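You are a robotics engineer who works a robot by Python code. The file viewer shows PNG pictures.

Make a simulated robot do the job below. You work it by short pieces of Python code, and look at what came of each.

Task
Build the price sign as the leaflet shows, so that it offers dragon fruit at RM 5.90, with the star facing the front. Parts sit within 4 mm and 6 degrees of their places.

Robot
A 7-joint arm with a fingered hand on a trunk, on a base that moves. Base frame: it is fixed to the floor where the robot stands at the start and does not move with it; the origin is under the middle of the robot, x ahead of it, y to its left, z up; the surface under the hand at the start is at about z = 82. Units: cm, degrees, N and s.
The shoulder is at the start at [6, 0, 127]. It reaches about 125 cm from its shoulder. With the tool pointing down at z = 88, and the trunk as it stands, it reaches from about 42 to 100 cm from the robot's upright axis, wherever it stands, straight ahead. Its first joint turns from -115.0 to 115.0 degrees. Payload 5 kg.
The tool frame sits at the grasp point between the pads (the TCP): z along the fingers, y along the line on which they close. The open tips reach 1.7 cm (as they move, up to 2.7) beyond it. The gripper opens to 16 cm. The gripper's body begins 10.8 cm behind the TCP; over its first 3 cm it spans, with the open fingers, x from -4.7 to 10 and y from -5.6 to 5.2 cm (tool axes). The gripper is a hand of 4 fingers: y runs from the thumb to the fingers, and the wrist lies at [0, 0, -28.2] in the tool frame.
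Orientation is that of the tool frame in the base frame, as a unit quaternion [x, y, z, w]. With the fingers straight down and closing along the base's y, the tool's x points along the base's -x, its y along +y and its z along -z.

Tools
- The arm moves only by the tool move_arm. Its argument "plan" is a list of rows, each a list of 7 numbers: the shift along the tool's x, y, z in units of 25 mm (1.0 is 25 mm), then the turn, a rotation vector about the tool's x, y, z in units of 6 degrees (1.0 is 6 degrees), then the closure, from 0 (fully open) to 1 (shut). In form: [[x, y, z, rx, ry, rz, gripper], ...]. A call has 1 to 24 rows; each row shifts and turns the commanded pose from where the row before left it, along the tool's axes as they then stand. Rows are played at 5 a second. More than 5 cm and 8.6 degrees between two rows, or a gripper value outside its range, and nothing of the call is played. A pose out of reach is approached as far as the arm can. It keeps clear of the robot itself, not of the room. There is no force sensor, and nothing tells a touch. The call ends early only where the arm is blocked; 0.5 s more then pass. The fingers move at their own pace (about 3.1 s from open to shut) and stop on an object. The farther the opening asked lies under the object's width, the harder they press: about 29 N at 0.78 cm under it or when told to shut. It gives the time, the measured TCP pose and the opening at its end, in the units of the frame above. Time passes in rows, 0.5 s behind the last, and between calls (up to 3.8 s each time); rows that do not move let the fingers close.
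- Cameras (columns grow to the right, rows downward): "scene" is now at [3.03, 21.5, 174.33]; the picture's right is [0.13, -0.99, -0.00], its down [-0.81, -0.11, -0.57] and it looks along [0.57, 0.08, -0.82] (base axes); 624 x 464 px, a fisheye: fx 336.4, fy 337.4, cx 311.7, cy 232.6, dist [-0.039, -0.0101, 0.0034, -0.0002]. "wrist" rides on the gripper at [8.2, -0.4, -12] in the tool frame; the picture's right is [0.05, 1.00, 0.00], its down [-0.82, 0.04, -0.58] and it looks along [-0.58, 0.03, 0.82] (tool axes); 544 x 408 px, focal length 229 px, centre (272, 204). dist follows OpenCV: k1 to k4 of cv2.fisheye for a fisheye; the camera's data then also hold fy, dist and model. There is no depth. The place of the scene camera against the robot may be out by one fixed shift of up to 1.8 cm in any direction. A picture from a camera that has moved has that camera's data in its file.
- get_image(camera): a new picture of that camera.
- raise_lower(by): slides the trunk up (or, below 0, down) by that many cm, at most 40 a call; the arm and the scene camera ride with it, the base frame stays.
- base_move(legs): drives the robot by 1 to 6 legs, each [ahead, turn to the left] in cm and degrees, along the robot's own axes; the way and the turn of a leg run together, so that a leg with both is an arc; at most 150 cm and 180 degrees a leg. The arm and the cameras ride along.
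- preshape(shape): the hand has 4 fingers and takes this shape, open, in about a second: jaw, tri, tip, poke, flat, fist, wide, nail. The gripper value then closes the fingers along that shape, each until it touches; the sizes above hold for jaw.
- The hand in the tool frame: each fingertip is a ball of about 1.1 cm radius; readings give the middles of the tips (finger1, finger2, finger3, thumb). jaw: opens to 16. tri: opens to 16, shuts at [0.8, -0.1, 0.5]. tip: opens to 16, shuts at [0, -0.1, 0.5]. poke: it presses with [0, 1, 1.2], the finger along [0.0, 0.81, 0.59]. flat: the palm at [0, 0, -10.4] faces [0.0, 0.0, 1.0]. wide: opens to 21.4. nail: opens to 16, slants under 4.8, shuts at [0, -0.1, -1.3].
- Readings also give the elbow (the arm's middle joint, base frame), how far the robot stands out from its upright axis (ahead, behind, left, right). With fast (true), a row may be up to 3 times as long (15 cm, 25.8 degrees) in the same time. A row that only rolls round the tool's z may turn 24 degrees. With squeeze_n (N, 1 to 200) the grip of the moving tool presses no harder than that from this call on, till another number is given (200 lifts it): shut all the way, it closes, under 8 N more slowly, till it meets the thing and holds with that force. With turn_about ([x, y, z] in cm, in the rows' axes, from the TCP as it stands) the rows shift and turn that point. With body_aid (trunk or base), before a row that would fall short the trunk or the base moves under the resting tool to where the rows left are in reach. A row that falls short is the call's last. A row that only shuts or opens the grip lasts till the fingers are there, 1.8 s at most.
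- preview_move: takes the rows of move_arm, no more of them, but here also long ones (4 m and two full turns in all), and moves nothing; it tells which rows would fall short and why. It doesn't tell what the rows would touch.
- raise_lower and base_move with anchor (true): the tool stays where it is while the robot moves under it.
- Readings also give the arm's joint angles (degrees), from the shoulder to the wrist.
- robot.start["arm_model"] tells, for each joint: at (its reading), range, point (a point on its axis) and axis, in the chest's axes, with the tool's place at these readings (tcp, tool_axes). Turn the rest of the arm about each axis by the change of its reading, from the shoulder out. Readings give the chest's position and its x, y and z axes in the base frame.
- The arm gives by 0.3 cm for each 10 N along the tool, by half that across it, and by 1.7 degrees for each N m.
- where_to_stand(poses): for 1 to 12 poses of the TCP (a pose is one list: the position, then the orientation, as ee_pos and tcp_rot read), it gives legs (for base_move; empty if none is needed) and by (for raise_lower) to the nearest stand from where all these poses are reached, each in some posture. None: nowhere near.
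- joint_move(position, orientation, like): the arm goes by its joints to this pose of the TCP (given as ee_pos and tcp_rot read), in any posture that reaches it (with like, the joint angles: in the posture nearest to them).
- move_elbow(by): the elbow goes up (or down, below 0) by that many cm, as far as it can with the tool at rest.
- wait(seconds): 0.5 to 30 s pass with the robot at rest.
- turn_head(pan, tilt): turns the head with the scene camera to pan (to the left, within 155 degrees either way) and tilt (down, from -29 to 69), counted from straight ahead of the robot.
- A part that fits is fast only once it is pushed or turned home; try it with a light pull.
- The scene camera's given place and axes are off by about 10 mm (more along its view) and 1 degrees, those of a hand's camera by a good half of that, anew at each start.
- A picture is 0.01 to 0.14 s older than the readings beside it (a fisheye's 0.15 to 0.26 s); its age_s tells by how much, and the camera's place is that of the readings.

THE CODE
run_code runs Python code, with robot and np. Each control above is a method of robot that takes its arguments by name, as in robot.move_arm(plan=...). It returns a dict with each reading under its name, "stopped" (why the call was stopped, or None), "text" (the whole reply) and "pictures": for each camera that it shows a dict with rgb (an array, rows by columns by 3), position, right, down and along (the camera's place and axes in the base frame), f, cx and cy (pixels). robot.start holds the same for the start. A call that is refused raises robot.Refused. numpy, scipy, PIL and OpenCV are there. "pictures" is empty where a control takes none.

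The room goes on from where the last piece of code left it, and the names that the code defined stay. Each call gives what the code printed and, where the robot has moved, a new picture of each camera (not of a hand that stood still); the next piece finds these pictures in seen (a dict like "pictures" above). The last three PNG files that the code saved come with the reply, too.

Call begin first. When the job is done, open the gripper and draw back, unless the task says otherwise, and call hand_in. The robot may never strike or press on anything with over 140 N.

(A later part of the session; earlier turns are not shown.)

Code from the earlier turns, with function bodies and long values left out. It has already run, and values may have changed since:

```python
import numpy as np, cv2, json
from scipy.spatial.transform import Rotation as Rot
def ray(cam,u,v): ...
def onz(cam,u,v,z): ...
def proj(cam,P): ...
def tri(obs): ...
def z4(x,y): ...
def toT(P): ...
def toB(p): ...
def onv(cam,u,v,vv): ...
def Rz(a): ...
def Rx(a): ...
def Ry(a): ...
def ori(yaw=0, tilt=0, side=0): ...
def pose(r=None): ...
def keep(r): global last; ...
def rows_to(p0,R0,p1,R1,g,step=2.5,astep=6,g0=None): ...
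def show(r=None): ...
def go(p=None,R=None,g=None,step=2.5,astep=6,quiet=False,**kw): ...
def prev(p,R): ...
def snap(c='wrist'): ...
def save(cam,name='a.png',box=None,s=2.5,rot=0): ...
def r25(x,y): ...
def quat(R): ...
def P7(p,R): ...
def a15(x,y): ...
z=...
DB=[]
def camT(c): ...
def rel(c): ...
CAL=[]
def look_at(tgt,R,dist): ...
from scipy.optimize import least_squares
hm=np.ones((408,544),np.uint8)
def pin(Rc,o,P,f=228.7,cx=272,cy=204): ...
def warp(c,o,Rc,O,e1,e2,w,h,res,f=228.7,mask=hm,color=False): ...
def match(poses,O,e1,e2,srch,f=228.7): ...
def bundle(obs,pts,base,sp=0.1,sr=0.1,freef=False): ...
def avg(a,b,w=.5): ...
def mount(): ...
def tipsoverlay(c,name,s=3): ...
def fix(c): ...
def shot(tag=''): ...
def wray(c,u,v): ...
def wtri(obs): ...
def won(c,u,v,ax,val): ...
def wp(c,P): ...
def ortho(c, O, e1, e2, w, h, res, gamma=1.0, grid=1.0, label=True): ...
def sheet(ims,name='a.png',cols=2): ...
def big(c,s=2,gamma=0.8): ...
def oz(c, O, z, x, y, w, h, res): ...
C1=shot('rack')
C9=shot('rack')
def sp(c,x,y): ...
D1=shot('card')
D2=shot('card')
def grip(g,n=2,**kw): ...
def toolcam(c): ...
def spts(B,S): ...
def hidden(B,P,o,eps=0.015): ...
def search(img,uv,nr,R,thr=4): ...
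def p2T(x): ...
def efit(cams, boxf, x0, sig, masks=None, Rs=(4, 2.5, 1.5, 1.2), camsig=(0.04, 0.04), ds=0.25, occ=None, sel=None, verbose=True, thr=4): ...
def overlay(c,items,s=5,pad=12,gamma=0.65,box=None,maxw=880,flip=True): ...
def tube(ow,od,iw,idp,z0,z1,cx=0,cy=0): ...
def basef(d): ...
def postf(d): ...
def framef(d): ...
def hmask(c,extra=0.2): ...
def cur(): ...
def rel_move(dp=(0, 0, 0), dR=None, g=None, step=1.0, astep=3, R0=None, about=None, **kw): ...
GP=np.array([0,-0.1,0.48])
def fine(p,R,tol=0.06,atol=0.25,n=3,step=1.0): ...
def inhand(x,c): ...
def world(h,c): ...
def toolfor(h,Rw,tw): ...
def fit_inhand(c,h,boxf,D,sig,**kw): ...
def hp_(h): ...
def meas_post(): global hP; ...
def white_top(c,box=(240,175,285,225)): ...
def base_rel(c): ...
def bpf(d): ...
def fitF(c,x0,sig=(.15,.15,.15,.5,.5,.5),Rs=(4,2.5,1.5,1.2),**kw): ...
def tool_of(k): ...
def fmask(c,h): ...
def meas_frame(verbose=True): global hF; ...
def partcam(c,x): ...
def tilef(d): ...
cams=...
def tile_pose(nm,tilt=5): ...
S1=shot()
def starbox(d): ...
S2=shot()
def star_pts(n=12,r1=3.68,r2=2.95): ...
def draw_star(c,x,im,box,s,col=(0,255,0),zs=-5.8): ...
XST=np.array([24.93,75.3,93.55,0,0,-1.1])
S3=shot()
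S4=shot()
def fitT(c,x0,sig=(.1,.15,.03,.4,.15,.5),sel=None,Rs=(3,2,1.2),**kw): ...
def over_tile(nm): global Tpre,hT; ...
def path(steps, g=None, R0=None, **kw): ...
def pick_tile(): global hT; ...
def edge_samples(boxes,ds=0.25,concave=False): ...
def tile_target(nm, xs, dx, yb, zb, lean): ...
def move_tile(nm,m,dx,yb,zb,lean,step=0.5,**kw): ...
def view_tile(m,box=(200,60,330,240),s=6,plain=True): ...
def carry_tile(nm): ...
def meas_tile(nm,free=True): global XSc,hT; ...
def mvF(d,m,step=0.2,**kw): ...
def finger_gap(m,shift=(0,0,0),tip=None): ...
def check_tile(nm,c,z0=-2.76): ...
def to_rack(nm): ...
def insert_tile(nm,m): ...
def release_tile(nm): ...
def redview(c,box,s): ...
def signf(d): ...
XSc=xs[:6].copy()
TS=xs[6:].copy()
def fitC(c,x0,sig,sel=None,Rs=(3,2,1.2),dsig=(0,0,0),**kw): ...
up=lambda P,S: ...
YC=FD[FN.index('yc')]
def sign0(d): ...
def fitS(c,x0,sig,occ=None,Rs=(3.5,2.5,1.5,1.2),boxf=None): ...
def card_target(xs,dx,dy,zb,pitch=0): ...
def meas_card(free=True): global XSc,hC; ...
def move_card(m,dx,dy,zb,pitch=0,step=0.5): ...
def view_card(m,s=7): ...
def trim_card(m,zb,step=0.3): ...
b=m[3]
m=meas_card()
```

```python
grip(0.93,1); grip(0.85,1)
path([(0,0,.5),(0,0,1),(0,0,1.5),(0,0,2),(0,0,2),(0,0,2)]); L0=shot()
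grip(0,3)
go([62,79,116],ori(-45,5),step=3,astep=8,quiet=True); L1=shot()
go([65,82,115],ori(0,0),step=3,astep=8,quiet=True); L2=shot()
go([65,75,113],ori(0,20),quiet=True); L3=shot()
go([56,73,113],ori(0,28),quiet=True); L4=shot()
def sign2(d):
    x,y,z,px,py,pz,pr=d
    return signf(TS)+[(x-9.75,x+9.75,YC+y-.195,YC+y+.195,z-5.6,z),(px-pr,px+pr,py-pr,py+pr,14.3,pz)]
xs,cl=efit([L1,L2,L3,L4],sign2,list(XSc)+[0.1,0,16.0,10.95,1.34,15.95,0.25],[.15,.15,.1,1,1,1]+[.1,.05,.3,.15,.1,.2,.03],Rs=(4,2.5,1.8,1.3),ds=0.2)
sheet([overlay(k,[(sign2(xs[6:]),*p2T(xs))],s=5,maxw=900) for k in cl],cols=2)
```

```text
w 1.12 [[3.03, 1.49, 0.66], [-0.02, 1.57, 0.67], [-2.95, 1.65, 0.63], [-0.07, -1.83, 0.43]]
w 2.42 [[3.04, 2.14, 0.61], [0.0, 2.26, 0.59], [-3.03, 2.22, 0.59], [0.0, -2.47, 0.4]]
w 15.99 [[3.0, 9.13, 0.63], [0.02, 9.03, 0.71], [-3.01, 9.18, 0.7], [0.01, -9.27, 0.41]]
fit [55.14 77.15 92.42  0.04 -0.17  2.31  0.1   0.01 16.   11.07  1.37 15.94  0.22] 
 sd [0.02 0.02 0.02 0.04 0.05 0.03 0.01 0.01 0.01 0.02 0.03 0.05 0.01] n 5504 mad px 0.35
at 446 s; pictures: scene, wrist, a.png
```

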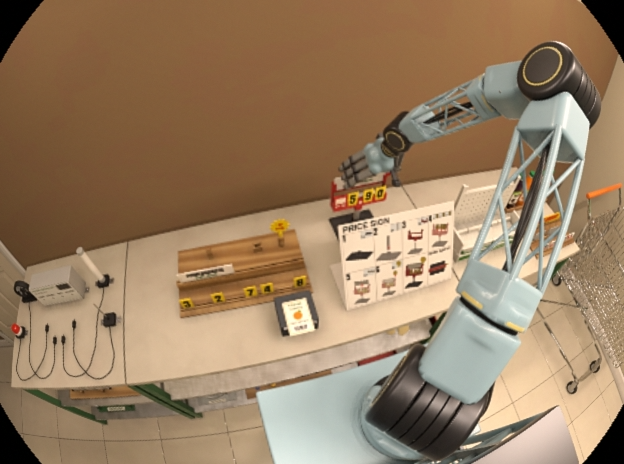

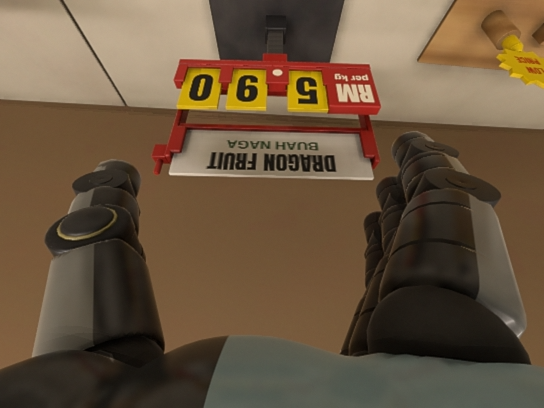

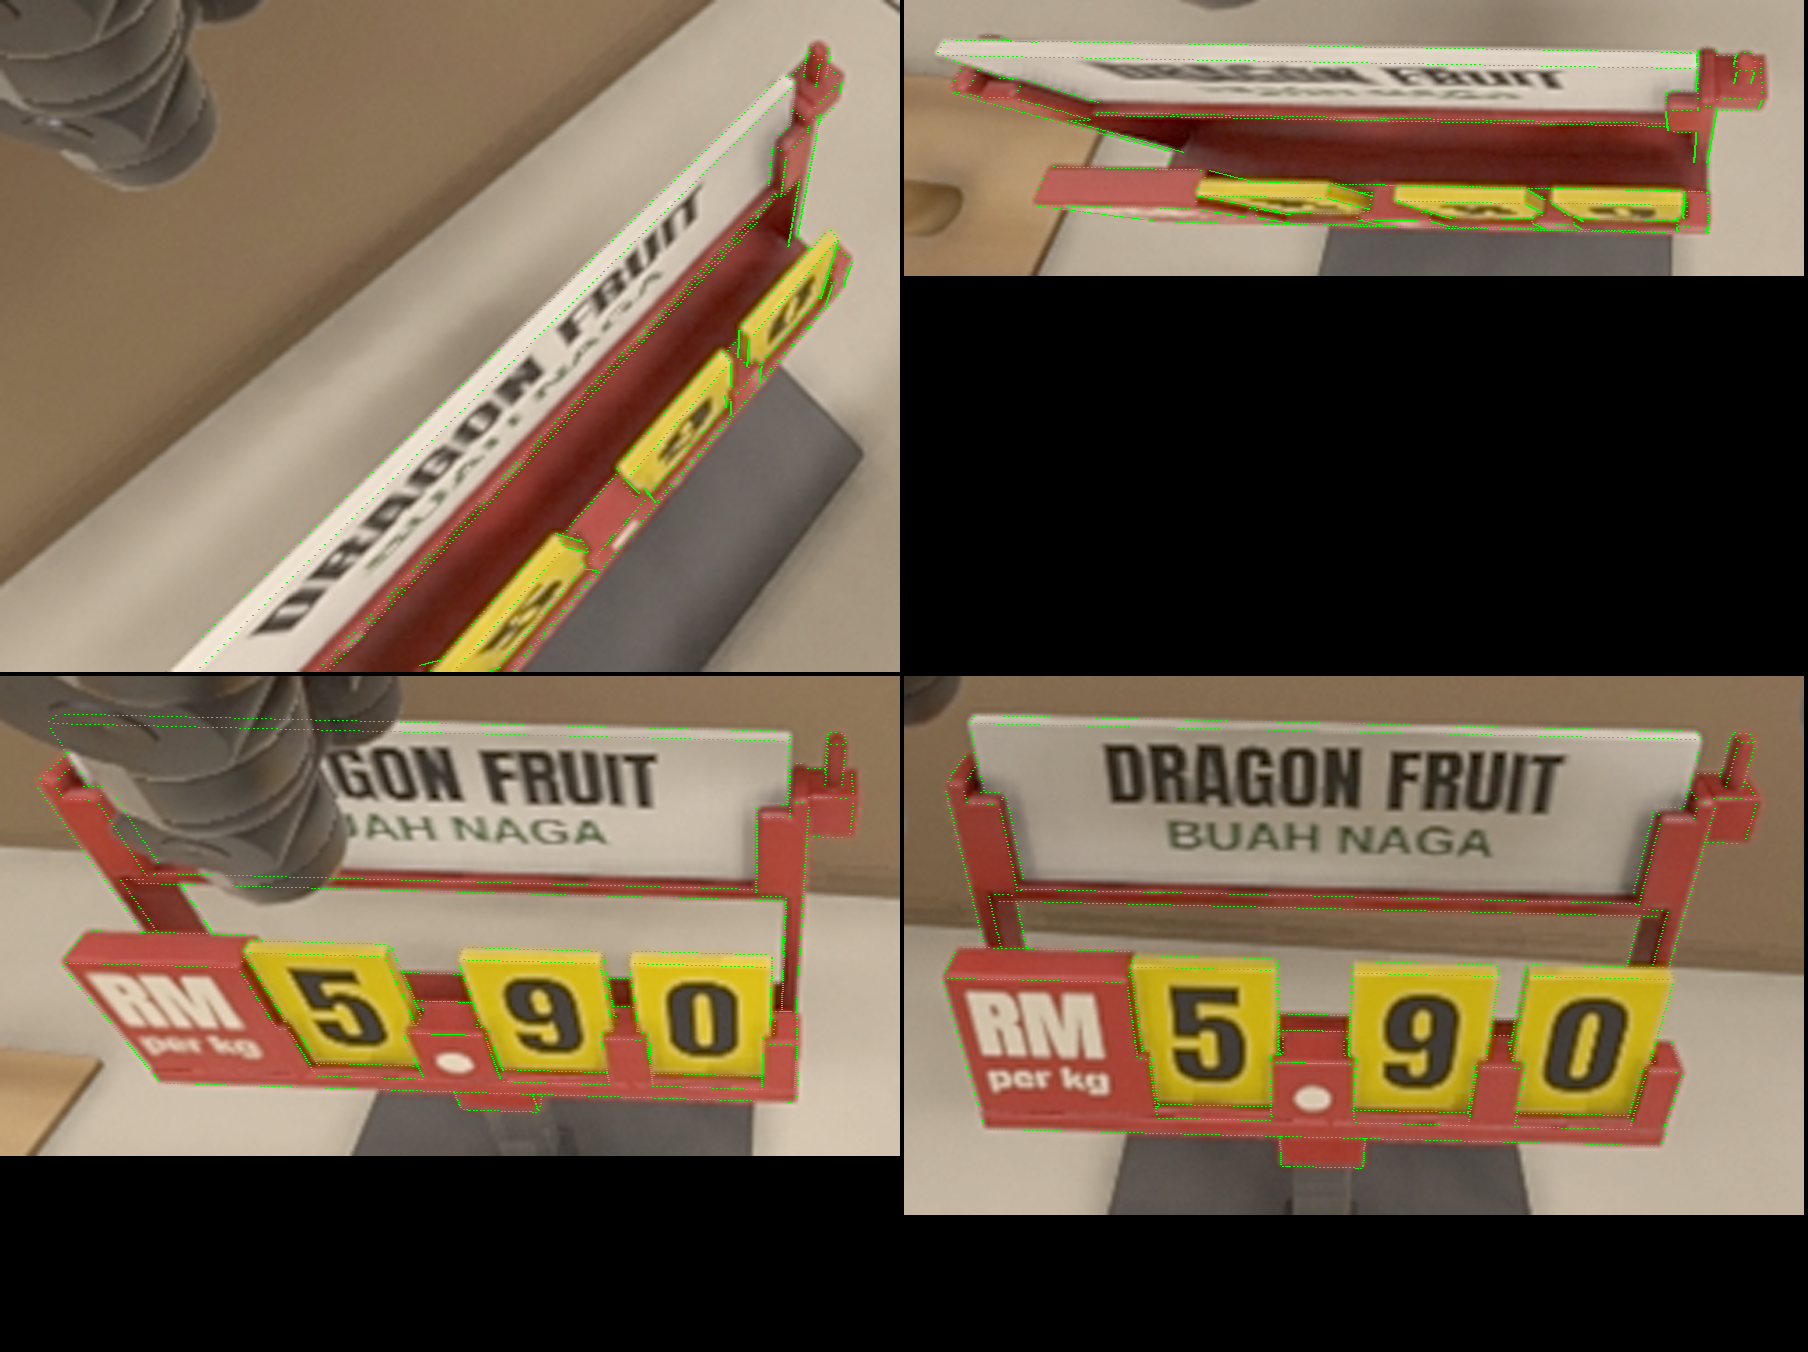

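```python
XSc=xs[:6].copy(); S2D=xs[6:].copy(); S2D[-1]=0.26; PIN=np.array([11.07,1.36,16.0])
from matplotlib.path import Path as MPath
def star_gen(d,o):
    r1,r2,t,rs,zs,zu=d
    Vt=star_pts(12,r1,r2); P=[];D=[]
    for i in range(24):
        a,b=Vt[i],Vt[(i+1)%24]
        if a[2]<-2.7 and b[2]<-2.7 and abs(a[0])<1 and abs(b[0])<1: continue
        for y in(-t/2,t/2):
            for s in (.2,.4,.6,.8): P.append(a+(b-a)*s+[0,y,0]);D.append((b-a)/np.linalg.norm(b-a))
        for y in(-.08,-.04,0,.04,.08): P.append(a+[0,y,0]);D.append([0,1,0])
    n0=len(P)
    az=np.arctan2(o[1],o[0]); da=np.arccos(min(.99,rs/np.hypot(o[0],o[1])))
    for s in(-1,1):
        for z in np.linspace(.05,.95,12): P.append([rs*np.cos(az+s*da),rs*np.sin(az+s*da),-zs+(zs-zu)*z]);D.append([0,0,1])
    for a in az+da*np.linspace(-1,1,40): P.append([rs*np.cos(a),rs*np.sin(a),-zs]);D.append([-np.sin(a),np.cos(a),0])
    return np.array(P),np.array(D,float),Vt
def star_vis(d,o,P,Vt):
    t=d[2]; poly=MPath(Vt[:,[0,2]]*0.99); dirv=o-P; L=np.linalg.norm(dirv,axis=1)[:,None]; hid=np.zeros(len(P),bool)
    for s in np.arange(.08,9,.08):
        Q=P+dirv/L*s; k=np.abs(Q[:,1])<t/2-0.005
        if k.any(): hid[k]|=poly.contains_points(Q[k][:,[0,2]])
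    return ~hid
def sfit(cams,x0,sig,masks,Rs=(3,2,1.5,1.2),camsig=None,verbose=True,occ=None):
    x0=np.array(x0,float);sig=np.array(sig,float);fr=np.where(sig>0)[0];N=len(cams);y=np.zeros(len(fr)+(6*N if camsig else 0))
    imgs=[cv2.GaussianBlur(c['rgb'].astype(np.float32),(0,0),0.5) for c in cams]
    def un(y):
        x=x0.copy();x[fr]+=y[:len(fr)]*sig[fr];ps=[]
        for i,c in enumerate(cams):
            d=y[len(fr)+6*i:len(fr)+6*i+6] if camsig else np.zeros(6)
            ps.append((c['o']+d[:3]*.04,Rot.from_rotvec(np.radians(d[3:]*.04)).as_matrix()@c['Rc']))
        return x,ps
    for Rr in Rs:
        x,ps=un(y);R,t=p2T(x);M=[]
        for i,(o,Rc) in enumerate(ps):
            ol=R.T@(o-t);P,D,Vt=star_gen(x[6:],ol);vis=star_vis(x[6:],ol,P,Vt);Pw=P@R.T+t
            if occ:
                for Bo,Ro,to in occ: vis&=~hidden(Bo,(Pw-to)@Ro,Ro.T@(o-to),0.02)
            uv=pin(Rc,o,Pw);tg=pin(Rc,o,Pw+.05*D@R.T)-uv;tg/=np.maximum(np.linalg.norm(tg,axis=1),1e-9)[:,None];nr=np.stack([-tg[:,1],tg[:,0]],1)
            vis&=masks[i][np.clip(uv[:,1].astype(int),0,407),np.clip(uv[:,0].astype(int),0,543)]>0
            k=np.where(vis)[0];off,ok,g=search(imgs[i],uv[k],nr[k],Rr);k=k[ok]
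            M.append((k,uv[k]+off[ok,None]*nr[k],nr[k],np.minimum(1,g[ok]/25),ol))
        def raw(y):
            x,ps=un(y);R,t=p2T(x)
            return [((pin(Rc,o,star_gen(x[6:],ol)[0][k]@R.T+t)-q)*n_).sum(1)*w for (o,Rc),(k,q,n_,w,ol) in zip(ps,M)]
        def res(y):
            r=np.concatenate(raw(y))/(.25*Rr); return np.concatenate([.7*np.sign(r)*np.sqrt(np.log1p(r*r)),y])
        s=least_squares(res,y,max_nfev=12);y=s.x
    x,ps=un(y)
    if verbose: print('star',x,'n',sum(len(q[0]) for q in M),'mad',np.median(np.abs(np.concatenate(raw(y)))).round(2))
    return x,[dict(c,o=o,Rc=Rc) for c,(o,Rc) in zip(cams,ps)]
def soverlay(c,x,box,s,items=[]):
    im=overlay(c,items,box=box,s=s,maxw=3000);R,t=p2T(x);ol=R.T@(c['o']-t);P,D,Vt=star_gen(x[6:],ol);vis=star_vis(x[6:],ol,P,Vt)
    uv=np.array([im.shape[1]-1,im.shape[0]-1])-((wp(c,P[vis]@R.T+t)-[box[0],box[1]]+.5)*s-.5)
    for u,v in uv: cv2.circle(im,(int(round(u)),int(round(v))),1,(0,0,255),-1)
    return im
cams=[C9,D1,D2,C1,S2,S3,DB[CAL[0]['id']]][:6]
xst,cs=sfit(cams,[24.93,75.3,93.55,0,0,-1.1,3.62,2.92,0.39,0.64,5.65,3.9],[.1,.1,.2,1,1,1,.1,.1,.02,.05,.2,0],[hm]*4+[hmask(S2,-.1),hmask(S3,-.1)],camsig=True)
bs=[]
for k in (cs[0],cs[2],cs[4],cs[5]):
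    q=wp(k,star_gen(xst[6:],np.array([0,-9,9.]))[0]+xst[:3]); b=(int(q[:,0].min()-8),int(q[:,1].min()-8),int(q[:,0].max()+8),int(q[:,1].max()+8)); bs.append(soverlay(k,xst,b,7))
sheet(bs,cols=2)
```

```text
Traceback (most recent call last):
  File "code88", line 3, in <module>
    from matplotlib.path import Path as MPath
ModuleNotFoundError: No module named 'matplotlib'
at 446 s; pictures: none, as the robot has not moved
```

```python
import inspect
print(XSc,XST,PIN,S2D,GP)
print(pose())
```

```text
[55.14 77.15 92.42  0.04 -0.17  2.31] [24.93 75.3  93.55  0.    0.   -1.1 ] [11.07  1.36 16.  ] [ 0.1   0.01 16.   11.07  1.37 15.94  0.26] [ 0.   -0.1   0.48]
(array([ 56.01,  73.11, 113.1 ]), array([[-0.01, -1.  ,  0.  ],
       [-0.88,  0.01,  0.47],
       [-0.47,  0.  , -0.88]]))
at 446 s; pictures: none, as the robot has not moved
```

```python
c=shot(); sc=snap('scene')
print(c.keys())
from PIL import Image
sheet([big(c,1.6),big(C9,1.6),big(D1,1.6),big(S1,1.6)],'a.png',2)
Image.fromarray(sc['rgb']).resize((1560,1160),Image.LANCZOS).save('b.png')
for n in ['C9','D1','D2','C1','S1','S2','S3','S4']:
    k=globals()[n]; print(n,k['o'].round(2),k['tp'].round(2))
```

```text
dict_keys(['position', 'right', 'down', 'along', 'f', 'cx', 'cy', 'age_s', 'rgb', 'p', 'R', 'tag', 'tips', 'id', 'tp', 'tR', 'o', 'Rc'])
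C9 [ 21.02  59.39 107.58] [21.09 71.16 98.18]
D1 [ 19.8   54.14 113.86] [ 19.97  61.99 101.01]
D2 [ 18.88  62.33 114.8 ] [ 19.07  70.   101.83]
C1 [ 23.79  72.29 119.08] [ 23.97  80.09 106.2 ]
S1 [ 17.24  74.37 115.98] [ 25.08  75.15 103.13]
S2 [ 17.19  74.47 112.55] [25.14 75.29 99.78]
S3 [ 17.16  74.6  108.05] [24.95 75.46 95.18]
S4 [ 17.15  74.59 108.05] [24.94 75.45 95.18]
at 446 s; pictures: a.png, b.png
```

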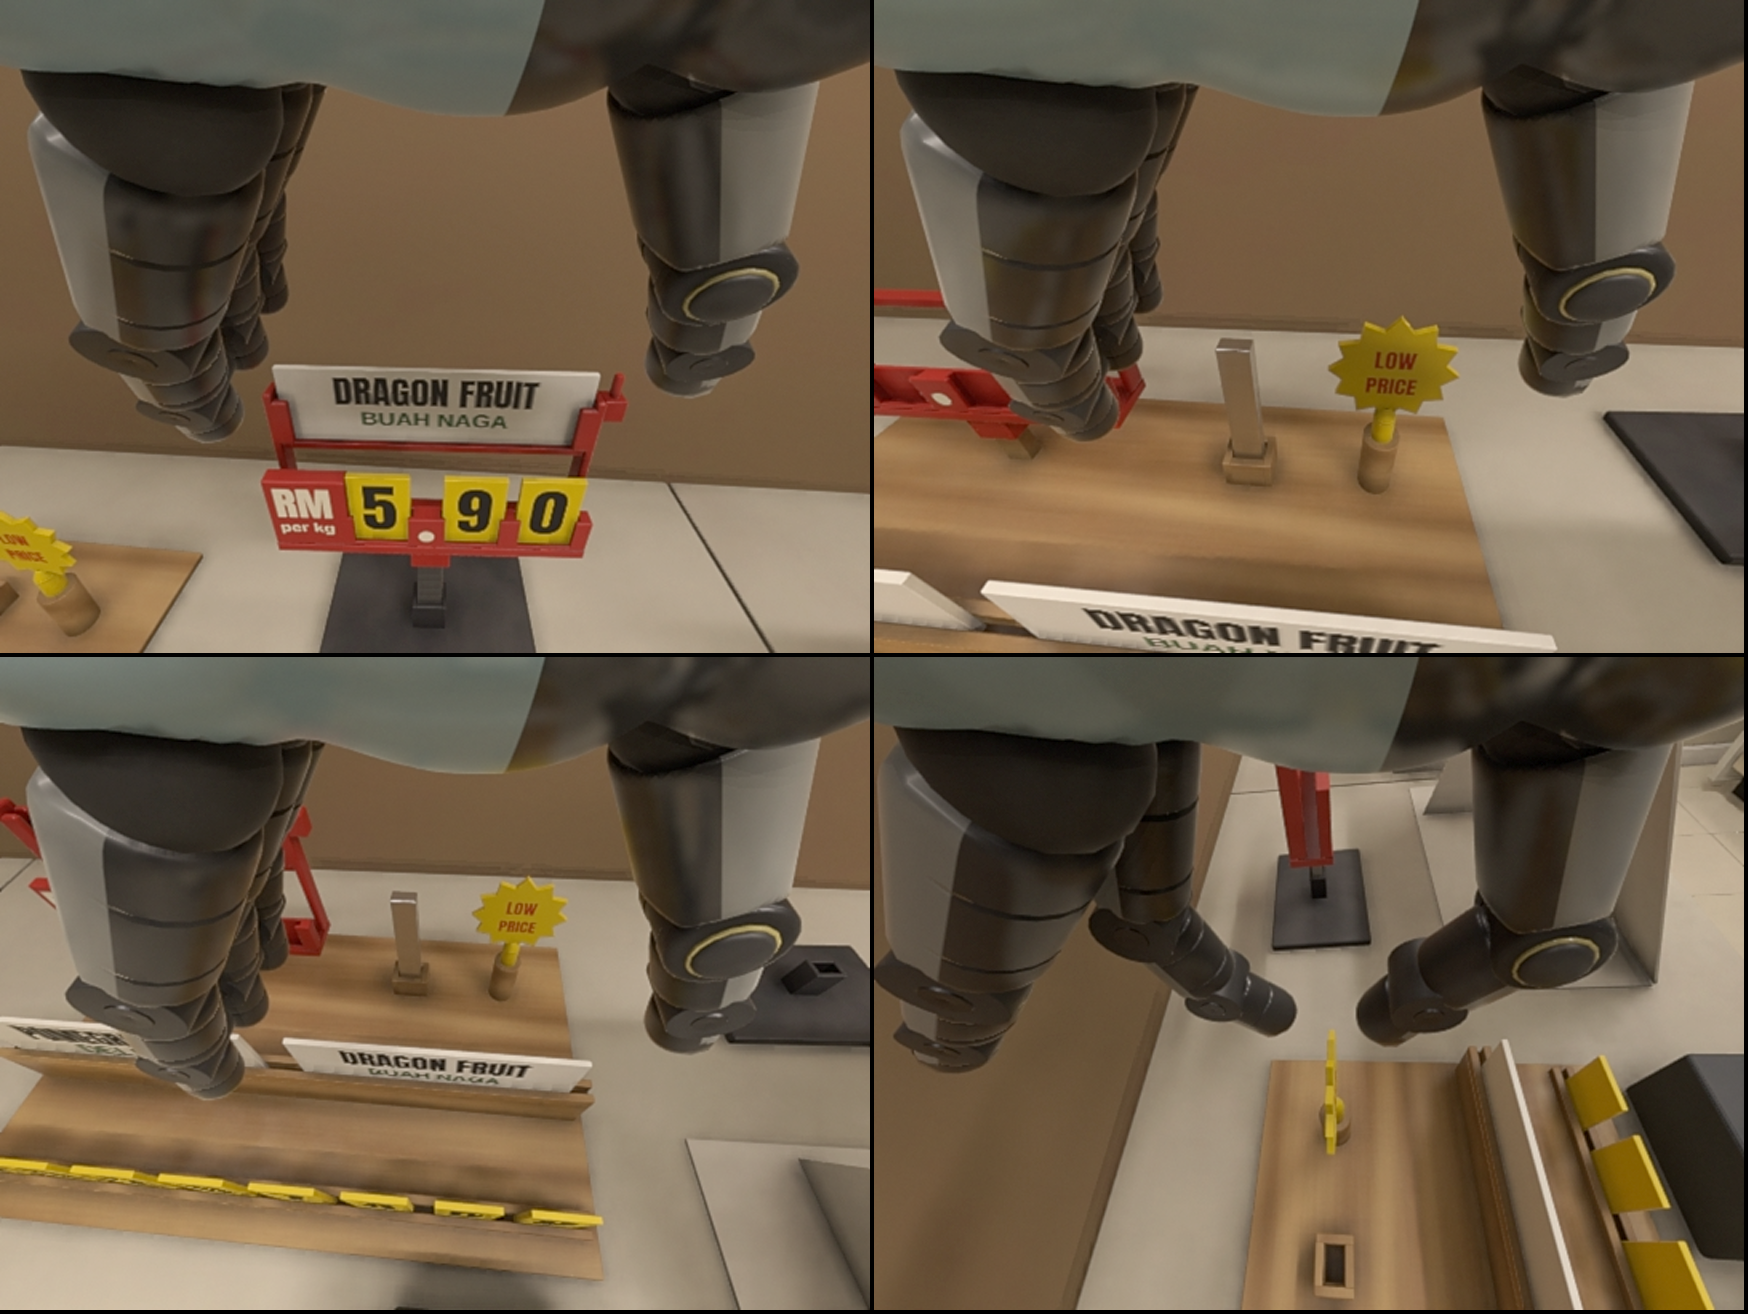

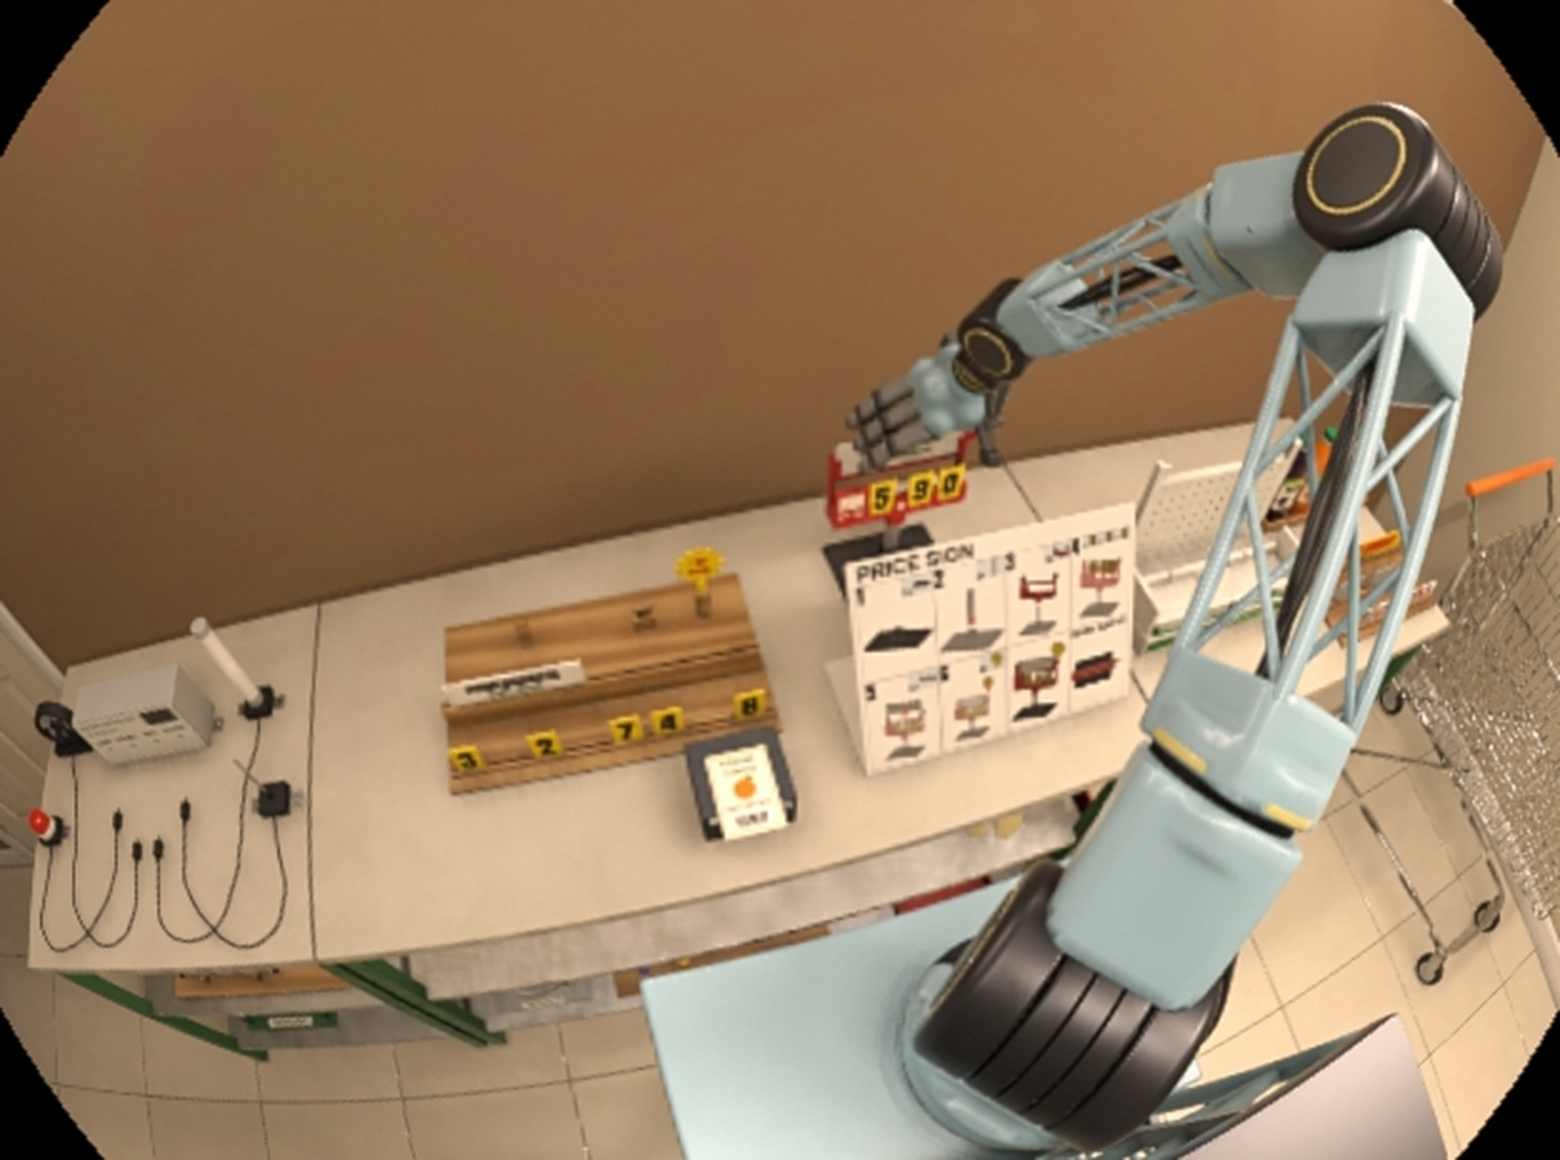

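```python
import cv2
from PIL import Image, ImageDraw
def crop(c,P,half=45,s=7,gamma=0.75,flip=True):
    uv=wp(c,np.array([P],float))[0]
    x0=int(round(uv[0]-half)); y0=int(round(uv[1]-half))
    im=Image.fromarray((255*(c['rgb']/255.)**gamma).astype(np.uint8)).crop((x0,y0,x0+2*half,y0+2*half)).resize((2*half*s,2*half*s),Image.BICUBIC)
    return im.rotate(180) if flip else im
ims=[crop(k,[24.93,75.3,91.5],half=h,s=s) for k,h,s in [(C9,60,5),(D1,43,7),(D2,43,7),(C1,43,7),(S1,43,7),(S2,60,5),(S3,75,4),(S4,75,4),(c,43,7)]]
sheet(ims,'a.png',3)
print(wp(C9,np.array([[24.93,75.3,91.5]])))
```

```text
Traceback (most recent call last):
  File "code91", line 9, in <module>
    sheet(ims,'a.png',3)
    ~~~~~^^^^^^^^^^^^^^^
  File "code16", line 41, in sheet
    h=max(i.shape[0] for i in ims);w=max(i.shape[1] for i in ims)
  File "code16", line 41, in <genexpr>
    h=max(i.shape[0] for i in ims);w=max(i.shape[1] for i in ims)
          ^^^^^^^
AttributeError: 'Image' object has no attribute 'shape'. Did you mean: 'save'?
at 446 s; pictures: none, as the robot has not moved
```

```python
sheet([np.array(i) for i in ims],'a.png',3)
print(wp(C9,np.array([[24.93,75.3,91.5]])))
```

```text
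[[222.11 160.45]]
at 446 s; pictures: a.png
```

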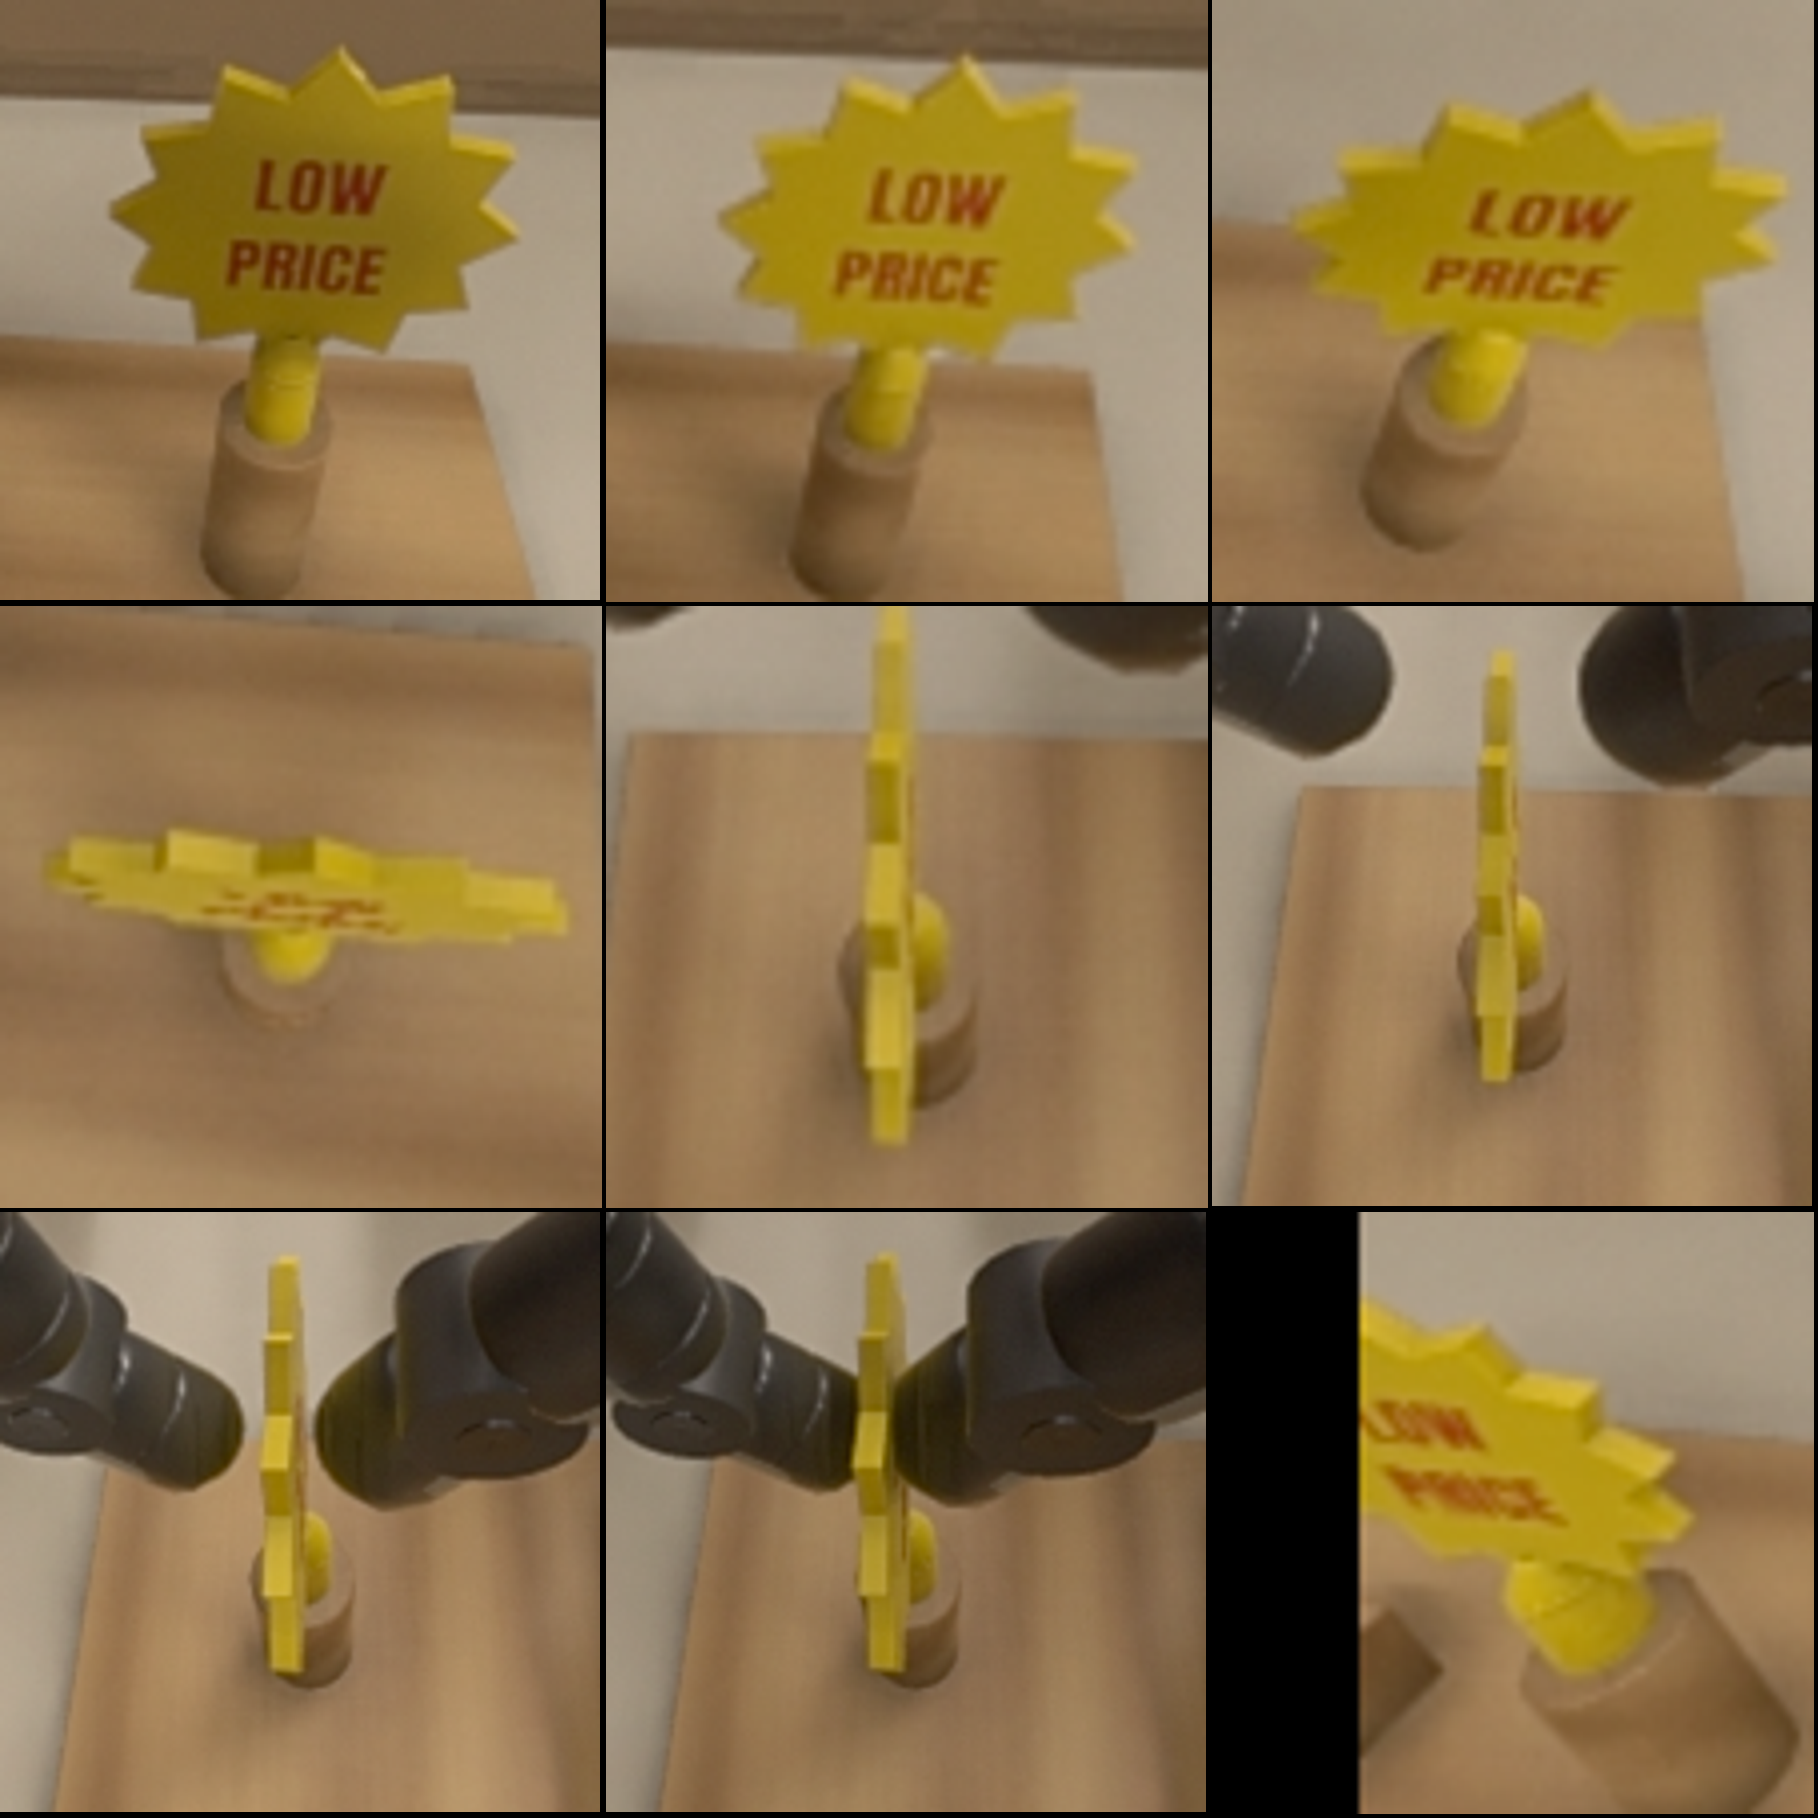

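```python
from scipy.optimize import least_squares
from scipy.ndimage import map_coordinates, gaussian_filter
from scipy.spatial.transform import Rotation as Rot
print(p2T([1,2,3,0,0,10]))
print(hmask(S3,-.1).dtype,hmask(S3,-.1).shape,hmask(S3,-.1).mean(), hm.mean() if hasattr(hm,'mean') else hm)
def sverts(d):
    a=np.radians(90+15*np.arange(24)); r=np.where(np.arange(24)%2==0,d[0],d[1])
    return np.c_[r*np.cos(a),r*np.sin(a)]
def inpoly(xz,d):
    ang=np.degrees(np.arctan2(xz[...,1],xz[...,0]))-90
    ph=np.radians(np.abs((ang+15)%30-15)); r=np.hypot(xz[...,0],xz[...,1])
    p=np.stack([r*np.cos(ph),r*np.sin(ph)],-1)
    A=np.array([d[0],0]);B=d[1]*np.array([np.cos(np.radians(15)),np.sin(np.radians(15))])
    n=np.array([B[1]-A[1],A[0]-B[0]]);n/=np.linalg.norm(n)
    return (p-A)@n
# d = r1,r2,half thick,stem radius,stem bottom z, stem y offset, stem top z
def star_samples(d,ol):
    V=sverts(d);P=[];Tn=[];K=[]
    for k in range(24):
        a,b=V[k],V[(k+1)%24]
        for sgn,kind in((-1,0),(1,1)):
            for t in(.22,.41,.59,.78):
                q=a+(b-a)*t;P.append([q[0],sgn*d[2],q[1]]);e=(b-a)/np.linalg.norm(b-a);Tn.append([e[0],0,e[1]]);K.append(kind)
        for t in(-.3,0,.3):
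            P.append([a[0],t*d[2],a[1]]);Tn.append([0,1,0]);K.append(2 if k%2==0 else 3)
    o2=ol[:2]-[0,d[5]];D=np.hypot(*o2);th=np.arctan2(o2[1],o2[0]);al=np.arccos(min(.99,d[3]/max(D,1e-3)))
    for sg in(-1,1):
        for t in np.linspace(.08,.9,7):
            P.append([d[3]*np.cos(th+sg*al),d[5]+d[3]*np.sin(th+sg*al),d[4]+(d[6]-d[4])*t]);Tn.append([0,0,1]);K.append(4)
    for t in np.linspace(-.9,.9,13):
        a=th+t*al;P.append([d[3]*np.cos(a),d[5]+d[3]*np.sin(a),d[4]]);Tn.append([-np.sin(a),np.cos(a),0]);K.append(5)
    return np.array(P),np.array(Tn),np.array(K)
def star_hidden(P,ol,d,m=0.012,grow=0):
    u=ol-P;u/=np.linalg.norm(u,axis=1)[:,None]
    ts=np.r_[np.arange(.06,1,.03),np.arange(1,11,.08)]
    Q=P[:,None]+u[:,None]*ts[None,:,None]
    h=((np.abs(Q[...,1])<d[2]-m+grow)&(inpoly(Q[...,[0,2]],d)<-m+grow))
    h|=(np.hypot(Q[...,0],Q[...,1]-d[5])<d[3]-m+grow)&(Q[...,2]>d[4]+m-grow)&(Q[...,2]<d[6]-m+grow)
    # exact slab crossing
    with np.errstate(divide='ignore',invalid='ignore'):
        t0=-P[:,1]/u[:,1]
    q=P+u*t0[:,None]
    return h.any(1)|((t0>0.05)&(t0<30)&(inpoly(q[:,[0,2]],d)<-m+grow))
def sedges(c,x,d,mask,Rs,thr=4,use=None):
    R,t=p2T(x);ol=R.T@(c['o']-t)
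    P,Tn,K=star_samples(d,ol)
    ok=~star_hidden(P,ol,d)
    if use is not None: ok&=np.isin(K,use)
    W=P@R.T+t;uv=wp(c,W);uv2=wp(c,W+.01*Tn@R.T);e=uv2-uv;L=np.linalg.norm(e,axis=1);ok&=L>0.02
    e/=L[:,None]+1e-9;n=np.c_[-e[:,1],e[:,0]]
    ok&=(uv[:,0]>6)&(uv[:,0]<537)&(uv[:,1]>6)&(uv[:,1]<401)
    if mask is not None:
        ij=np.clip(np.round(uv).astype(int),[0,0],[543,407]);ok&=~mask[ij[:,1],ij[:,0]].astype(bool)
    im=c['rgb'].astype(float);s=np.arange(-Rs-.75,Rs+.76,.125)
    out=[]
    for i in np.where(ok)[0]:
        pr=0
        for w in(-.6,0,.6):
            q=uv[i]+w*e[i]+s[:,None]*n[i]
            pr=pr+np.stack([map_coordinates(im[...,k],[q[:,1]-PO,q[:,0]-PO],order=1) for k in range(3)],1)/3
        g=np.linalg.norm(pr[12:]-pr[:-12],axis=1)/1.5;ss=s[6:-6]
        gw=g*np.exp(-.5*(ss/(Rs*.9))**2);j=gw.argmax()
        while 0<j<len(g)-1 and max(g[j-1],g[j+1])>g[j]: j+=1 if g[j+1]>g[j-1] else -1
        if j==0 or j==len(g)-1 or g[j]<thr: continue
        lo,hi=max(0,j-6),min(len(g),j+7);ww=np.clip(g[lo:hi]-.7*g[j],0,None)
        out.append((i,uv[i]+n[i]*(ww@ss[lo:hi]/ww.sum()),n[i],K[i]))
    return out
PO=0.0
def sfit(cams,x0,sig,d0,dsig=None,masks=None,Rs=(3,2,1.5,1.2),camsig=0.04,verbose=True,use=None):
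    x0=np.array(x0,float);d0=np.array(d0,float);dsig=np.full(7,1e-5) if dsig is None else np.array(dsig,float)
    z=np.r_[x0,d0,np.zeros(3*len(cams))];z0=z.copy();sg=np.r_[sig,dsig,np.full(3*len(cams),camsig if len(cams)>1 else 1e-5)]
    for r in Rs:
        obs=[sedges(c,z[:6]+np.r_[z[13+3*k:16+3*k],0,0,0],z[6:13],None if masks is None else masks[k],r,use=use) for k,c in enumerate(cams)]
        def res(z):
            o=[]
            for k,c in enumerate(cams):
                if not obs[k]: continue
                R,t=p2T(z[:6]+np.r_[z[13+3*k:16+3*k],0,0,0]);P,_,_=star_samples(z[6:13],R.T@(c['o']-t))
                idx=[b[0] for b in obs[k]];uv=wp(c,P[idx]@R.T+t)
                e=((uv-np.array([b[1] for b in obs[k]]))*np.array([b[2] for b in obs[k]])).sum(1)/.3
                o.append(np.sign(e)*np.sqrt(2*np.log1p(e*e/2)))
            return np.r_[np.concatenate(o),(z-z0)/sg]
        s=least_squares(res,z,x_scale=np.minimum(sg,np.r_[.1,.1,.1,1,1,1,np.full(len(sg)-6,.1)]));z=s.x
    cov=np.linalg.inv(s.jac.T@s.jac);sd=np.sqrt(np.diag(cov))
    if verbose: print('n',[len(o) for o in obs],'rms',round(.3*np.sqrt(np.mean(s.fun[:-len(z)]**2)),2),'x',z[:6].round(2),'sd',sd[:6].round(2),'d',z[6:13].round(3))
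    return z,cov,obs
def soverlay(c,x,d,half=60,s=7,gamma=.75,obs=None,P0=None,extra=None):
    R,t=p2T(x);ol=R.T@(c['o']-t);P,Tn,K=star_samples(d,ol);ok=~star_hidden(P,ol,d)
    ctr=wp(c,np.array([t+R@[0,0,-2] if P0 is None else P0]))[0];x0=int(round(ctr[0]-half));y0=int(round(ctr[1]-half))
    im=Image.fromarray((255*(c['rgb']/255.)**gamma).astype(np.uint8)).crop((x0,y0,x0+2*half,y0+2*half)).resize((2*half*s,2*half*s),Image.BICUBIC)
    dr=ImageDraw.Draw(im);f=lambda q:((q[0]-PO-x0+.5)*s-.5,(q[1]-PO-y0+.5)*s-.5)
    for q in wp(c,P[ok]@R.T+t):
        a=f(q);dr.ellipse([a[0]-1,a[1]-1,a[0]+1,a[1]+1],fill=(0,0,255))
    if extra is not None:
        for pts,col in extra:
            for q in wp(c,pts):
                a=f(q);dr.ellipse([a[0]-1,a[1]-1,a[0]+1,a[1]+1],fill=col)
    return np.array(im.rotate(180))
SD=np.array([3.6,2.92,.2,.65,-5.7,0,-3.3])
z,cov,obs=sfit([C9,D1,D2,c],XST,[.3,.3,.3,2,2,3],SD,[.2,.2,.05,.1,.3,.1,1e-5],masks=[hm]*4)
print(z[13:].round(2))
sheet([soverlay(k,z[:6]+np.r_[z[13+3*i:16+3*i],0,0,0],z[6:13],half=55,s=8) for i,k in enumerate([C9,D1,D2,c])],'a.png',2)
```

```text
(array([[ 0.98, -0.17,  0.  ],
       [ 0.17,  0.98,  0.  ],
       [ 0.  ,  0.  ,  1.  ]]), array([1, 2, 3]))
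uint8 (408, 544) 0.5895644103229527 0.6035268886966552
Traceback (most recent call last):
  File "code93", line 100, in <module>
    z,cov,obs=sfit([C9,D1,D2,c],XST,[.3,.3,.3,2,2,3],SD,[.2,.2,.05,.1,.3,.1,1e-5],masks=[hm]*4)
              ~~~~^^^^^^^^^^^^^^^^^^^^^^^^^^^^^^^^^^^^^^^^^^^^^^^^^^^^^^^^^^^^^^^^^^^^^^^^^^^^^
  File "code93", line 83, in sfit
    s=least_squares(res,z,x_scale=np.minimum(sg,np.r_[.1,.1,.1,1,1,1,np.full(len(sg)-6,.1)]));z=s.x
  File "code93", line 82, in res
    return np.r_[np.concatenate(o),(z-z0)/sg]
                 ~~~~~~~~~~~~~~^^^
ValueError: need at least one array to concatenate
at 446 s; pictures: none, as the robot has not moved
```

```python
print(hm[400,272],hm[20,272])
nm=(hm==0)
z,cov,obs=sfit([C9,D1,D2,c],XST,[.3,.3,.3,2,2,3],SD,[.2,.2,.05,.1,.3,.1,1e-5],masks=[nm]*4)
print(z[13:].round(2))
sheet([soverlay(k,z[:6]+np.r_[z[13+3*i:16+3*i],0,0,0],z[6:13],half=55,s=8) for i,k in enumerate([C9,D1,D2,c])],'a.png',2)
```

```text
0 1
n [182, 182, 185, 118] rms 0.23 x [24.94 75.3  93.33  0.23 -0.16 -1.28] sd [0.02 0.03 0.04 0.08 0.04 0.07] d [ 3.67  2.89  0.19  0.69 -5.51 -0.05 -3.3 ]
[-0.01 -0.02  0.1   0.02 -0.04 -0.04 -0.03  0.06  0.    0.02  0.   -0.06]
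at 446 s; pictures: a.png
```

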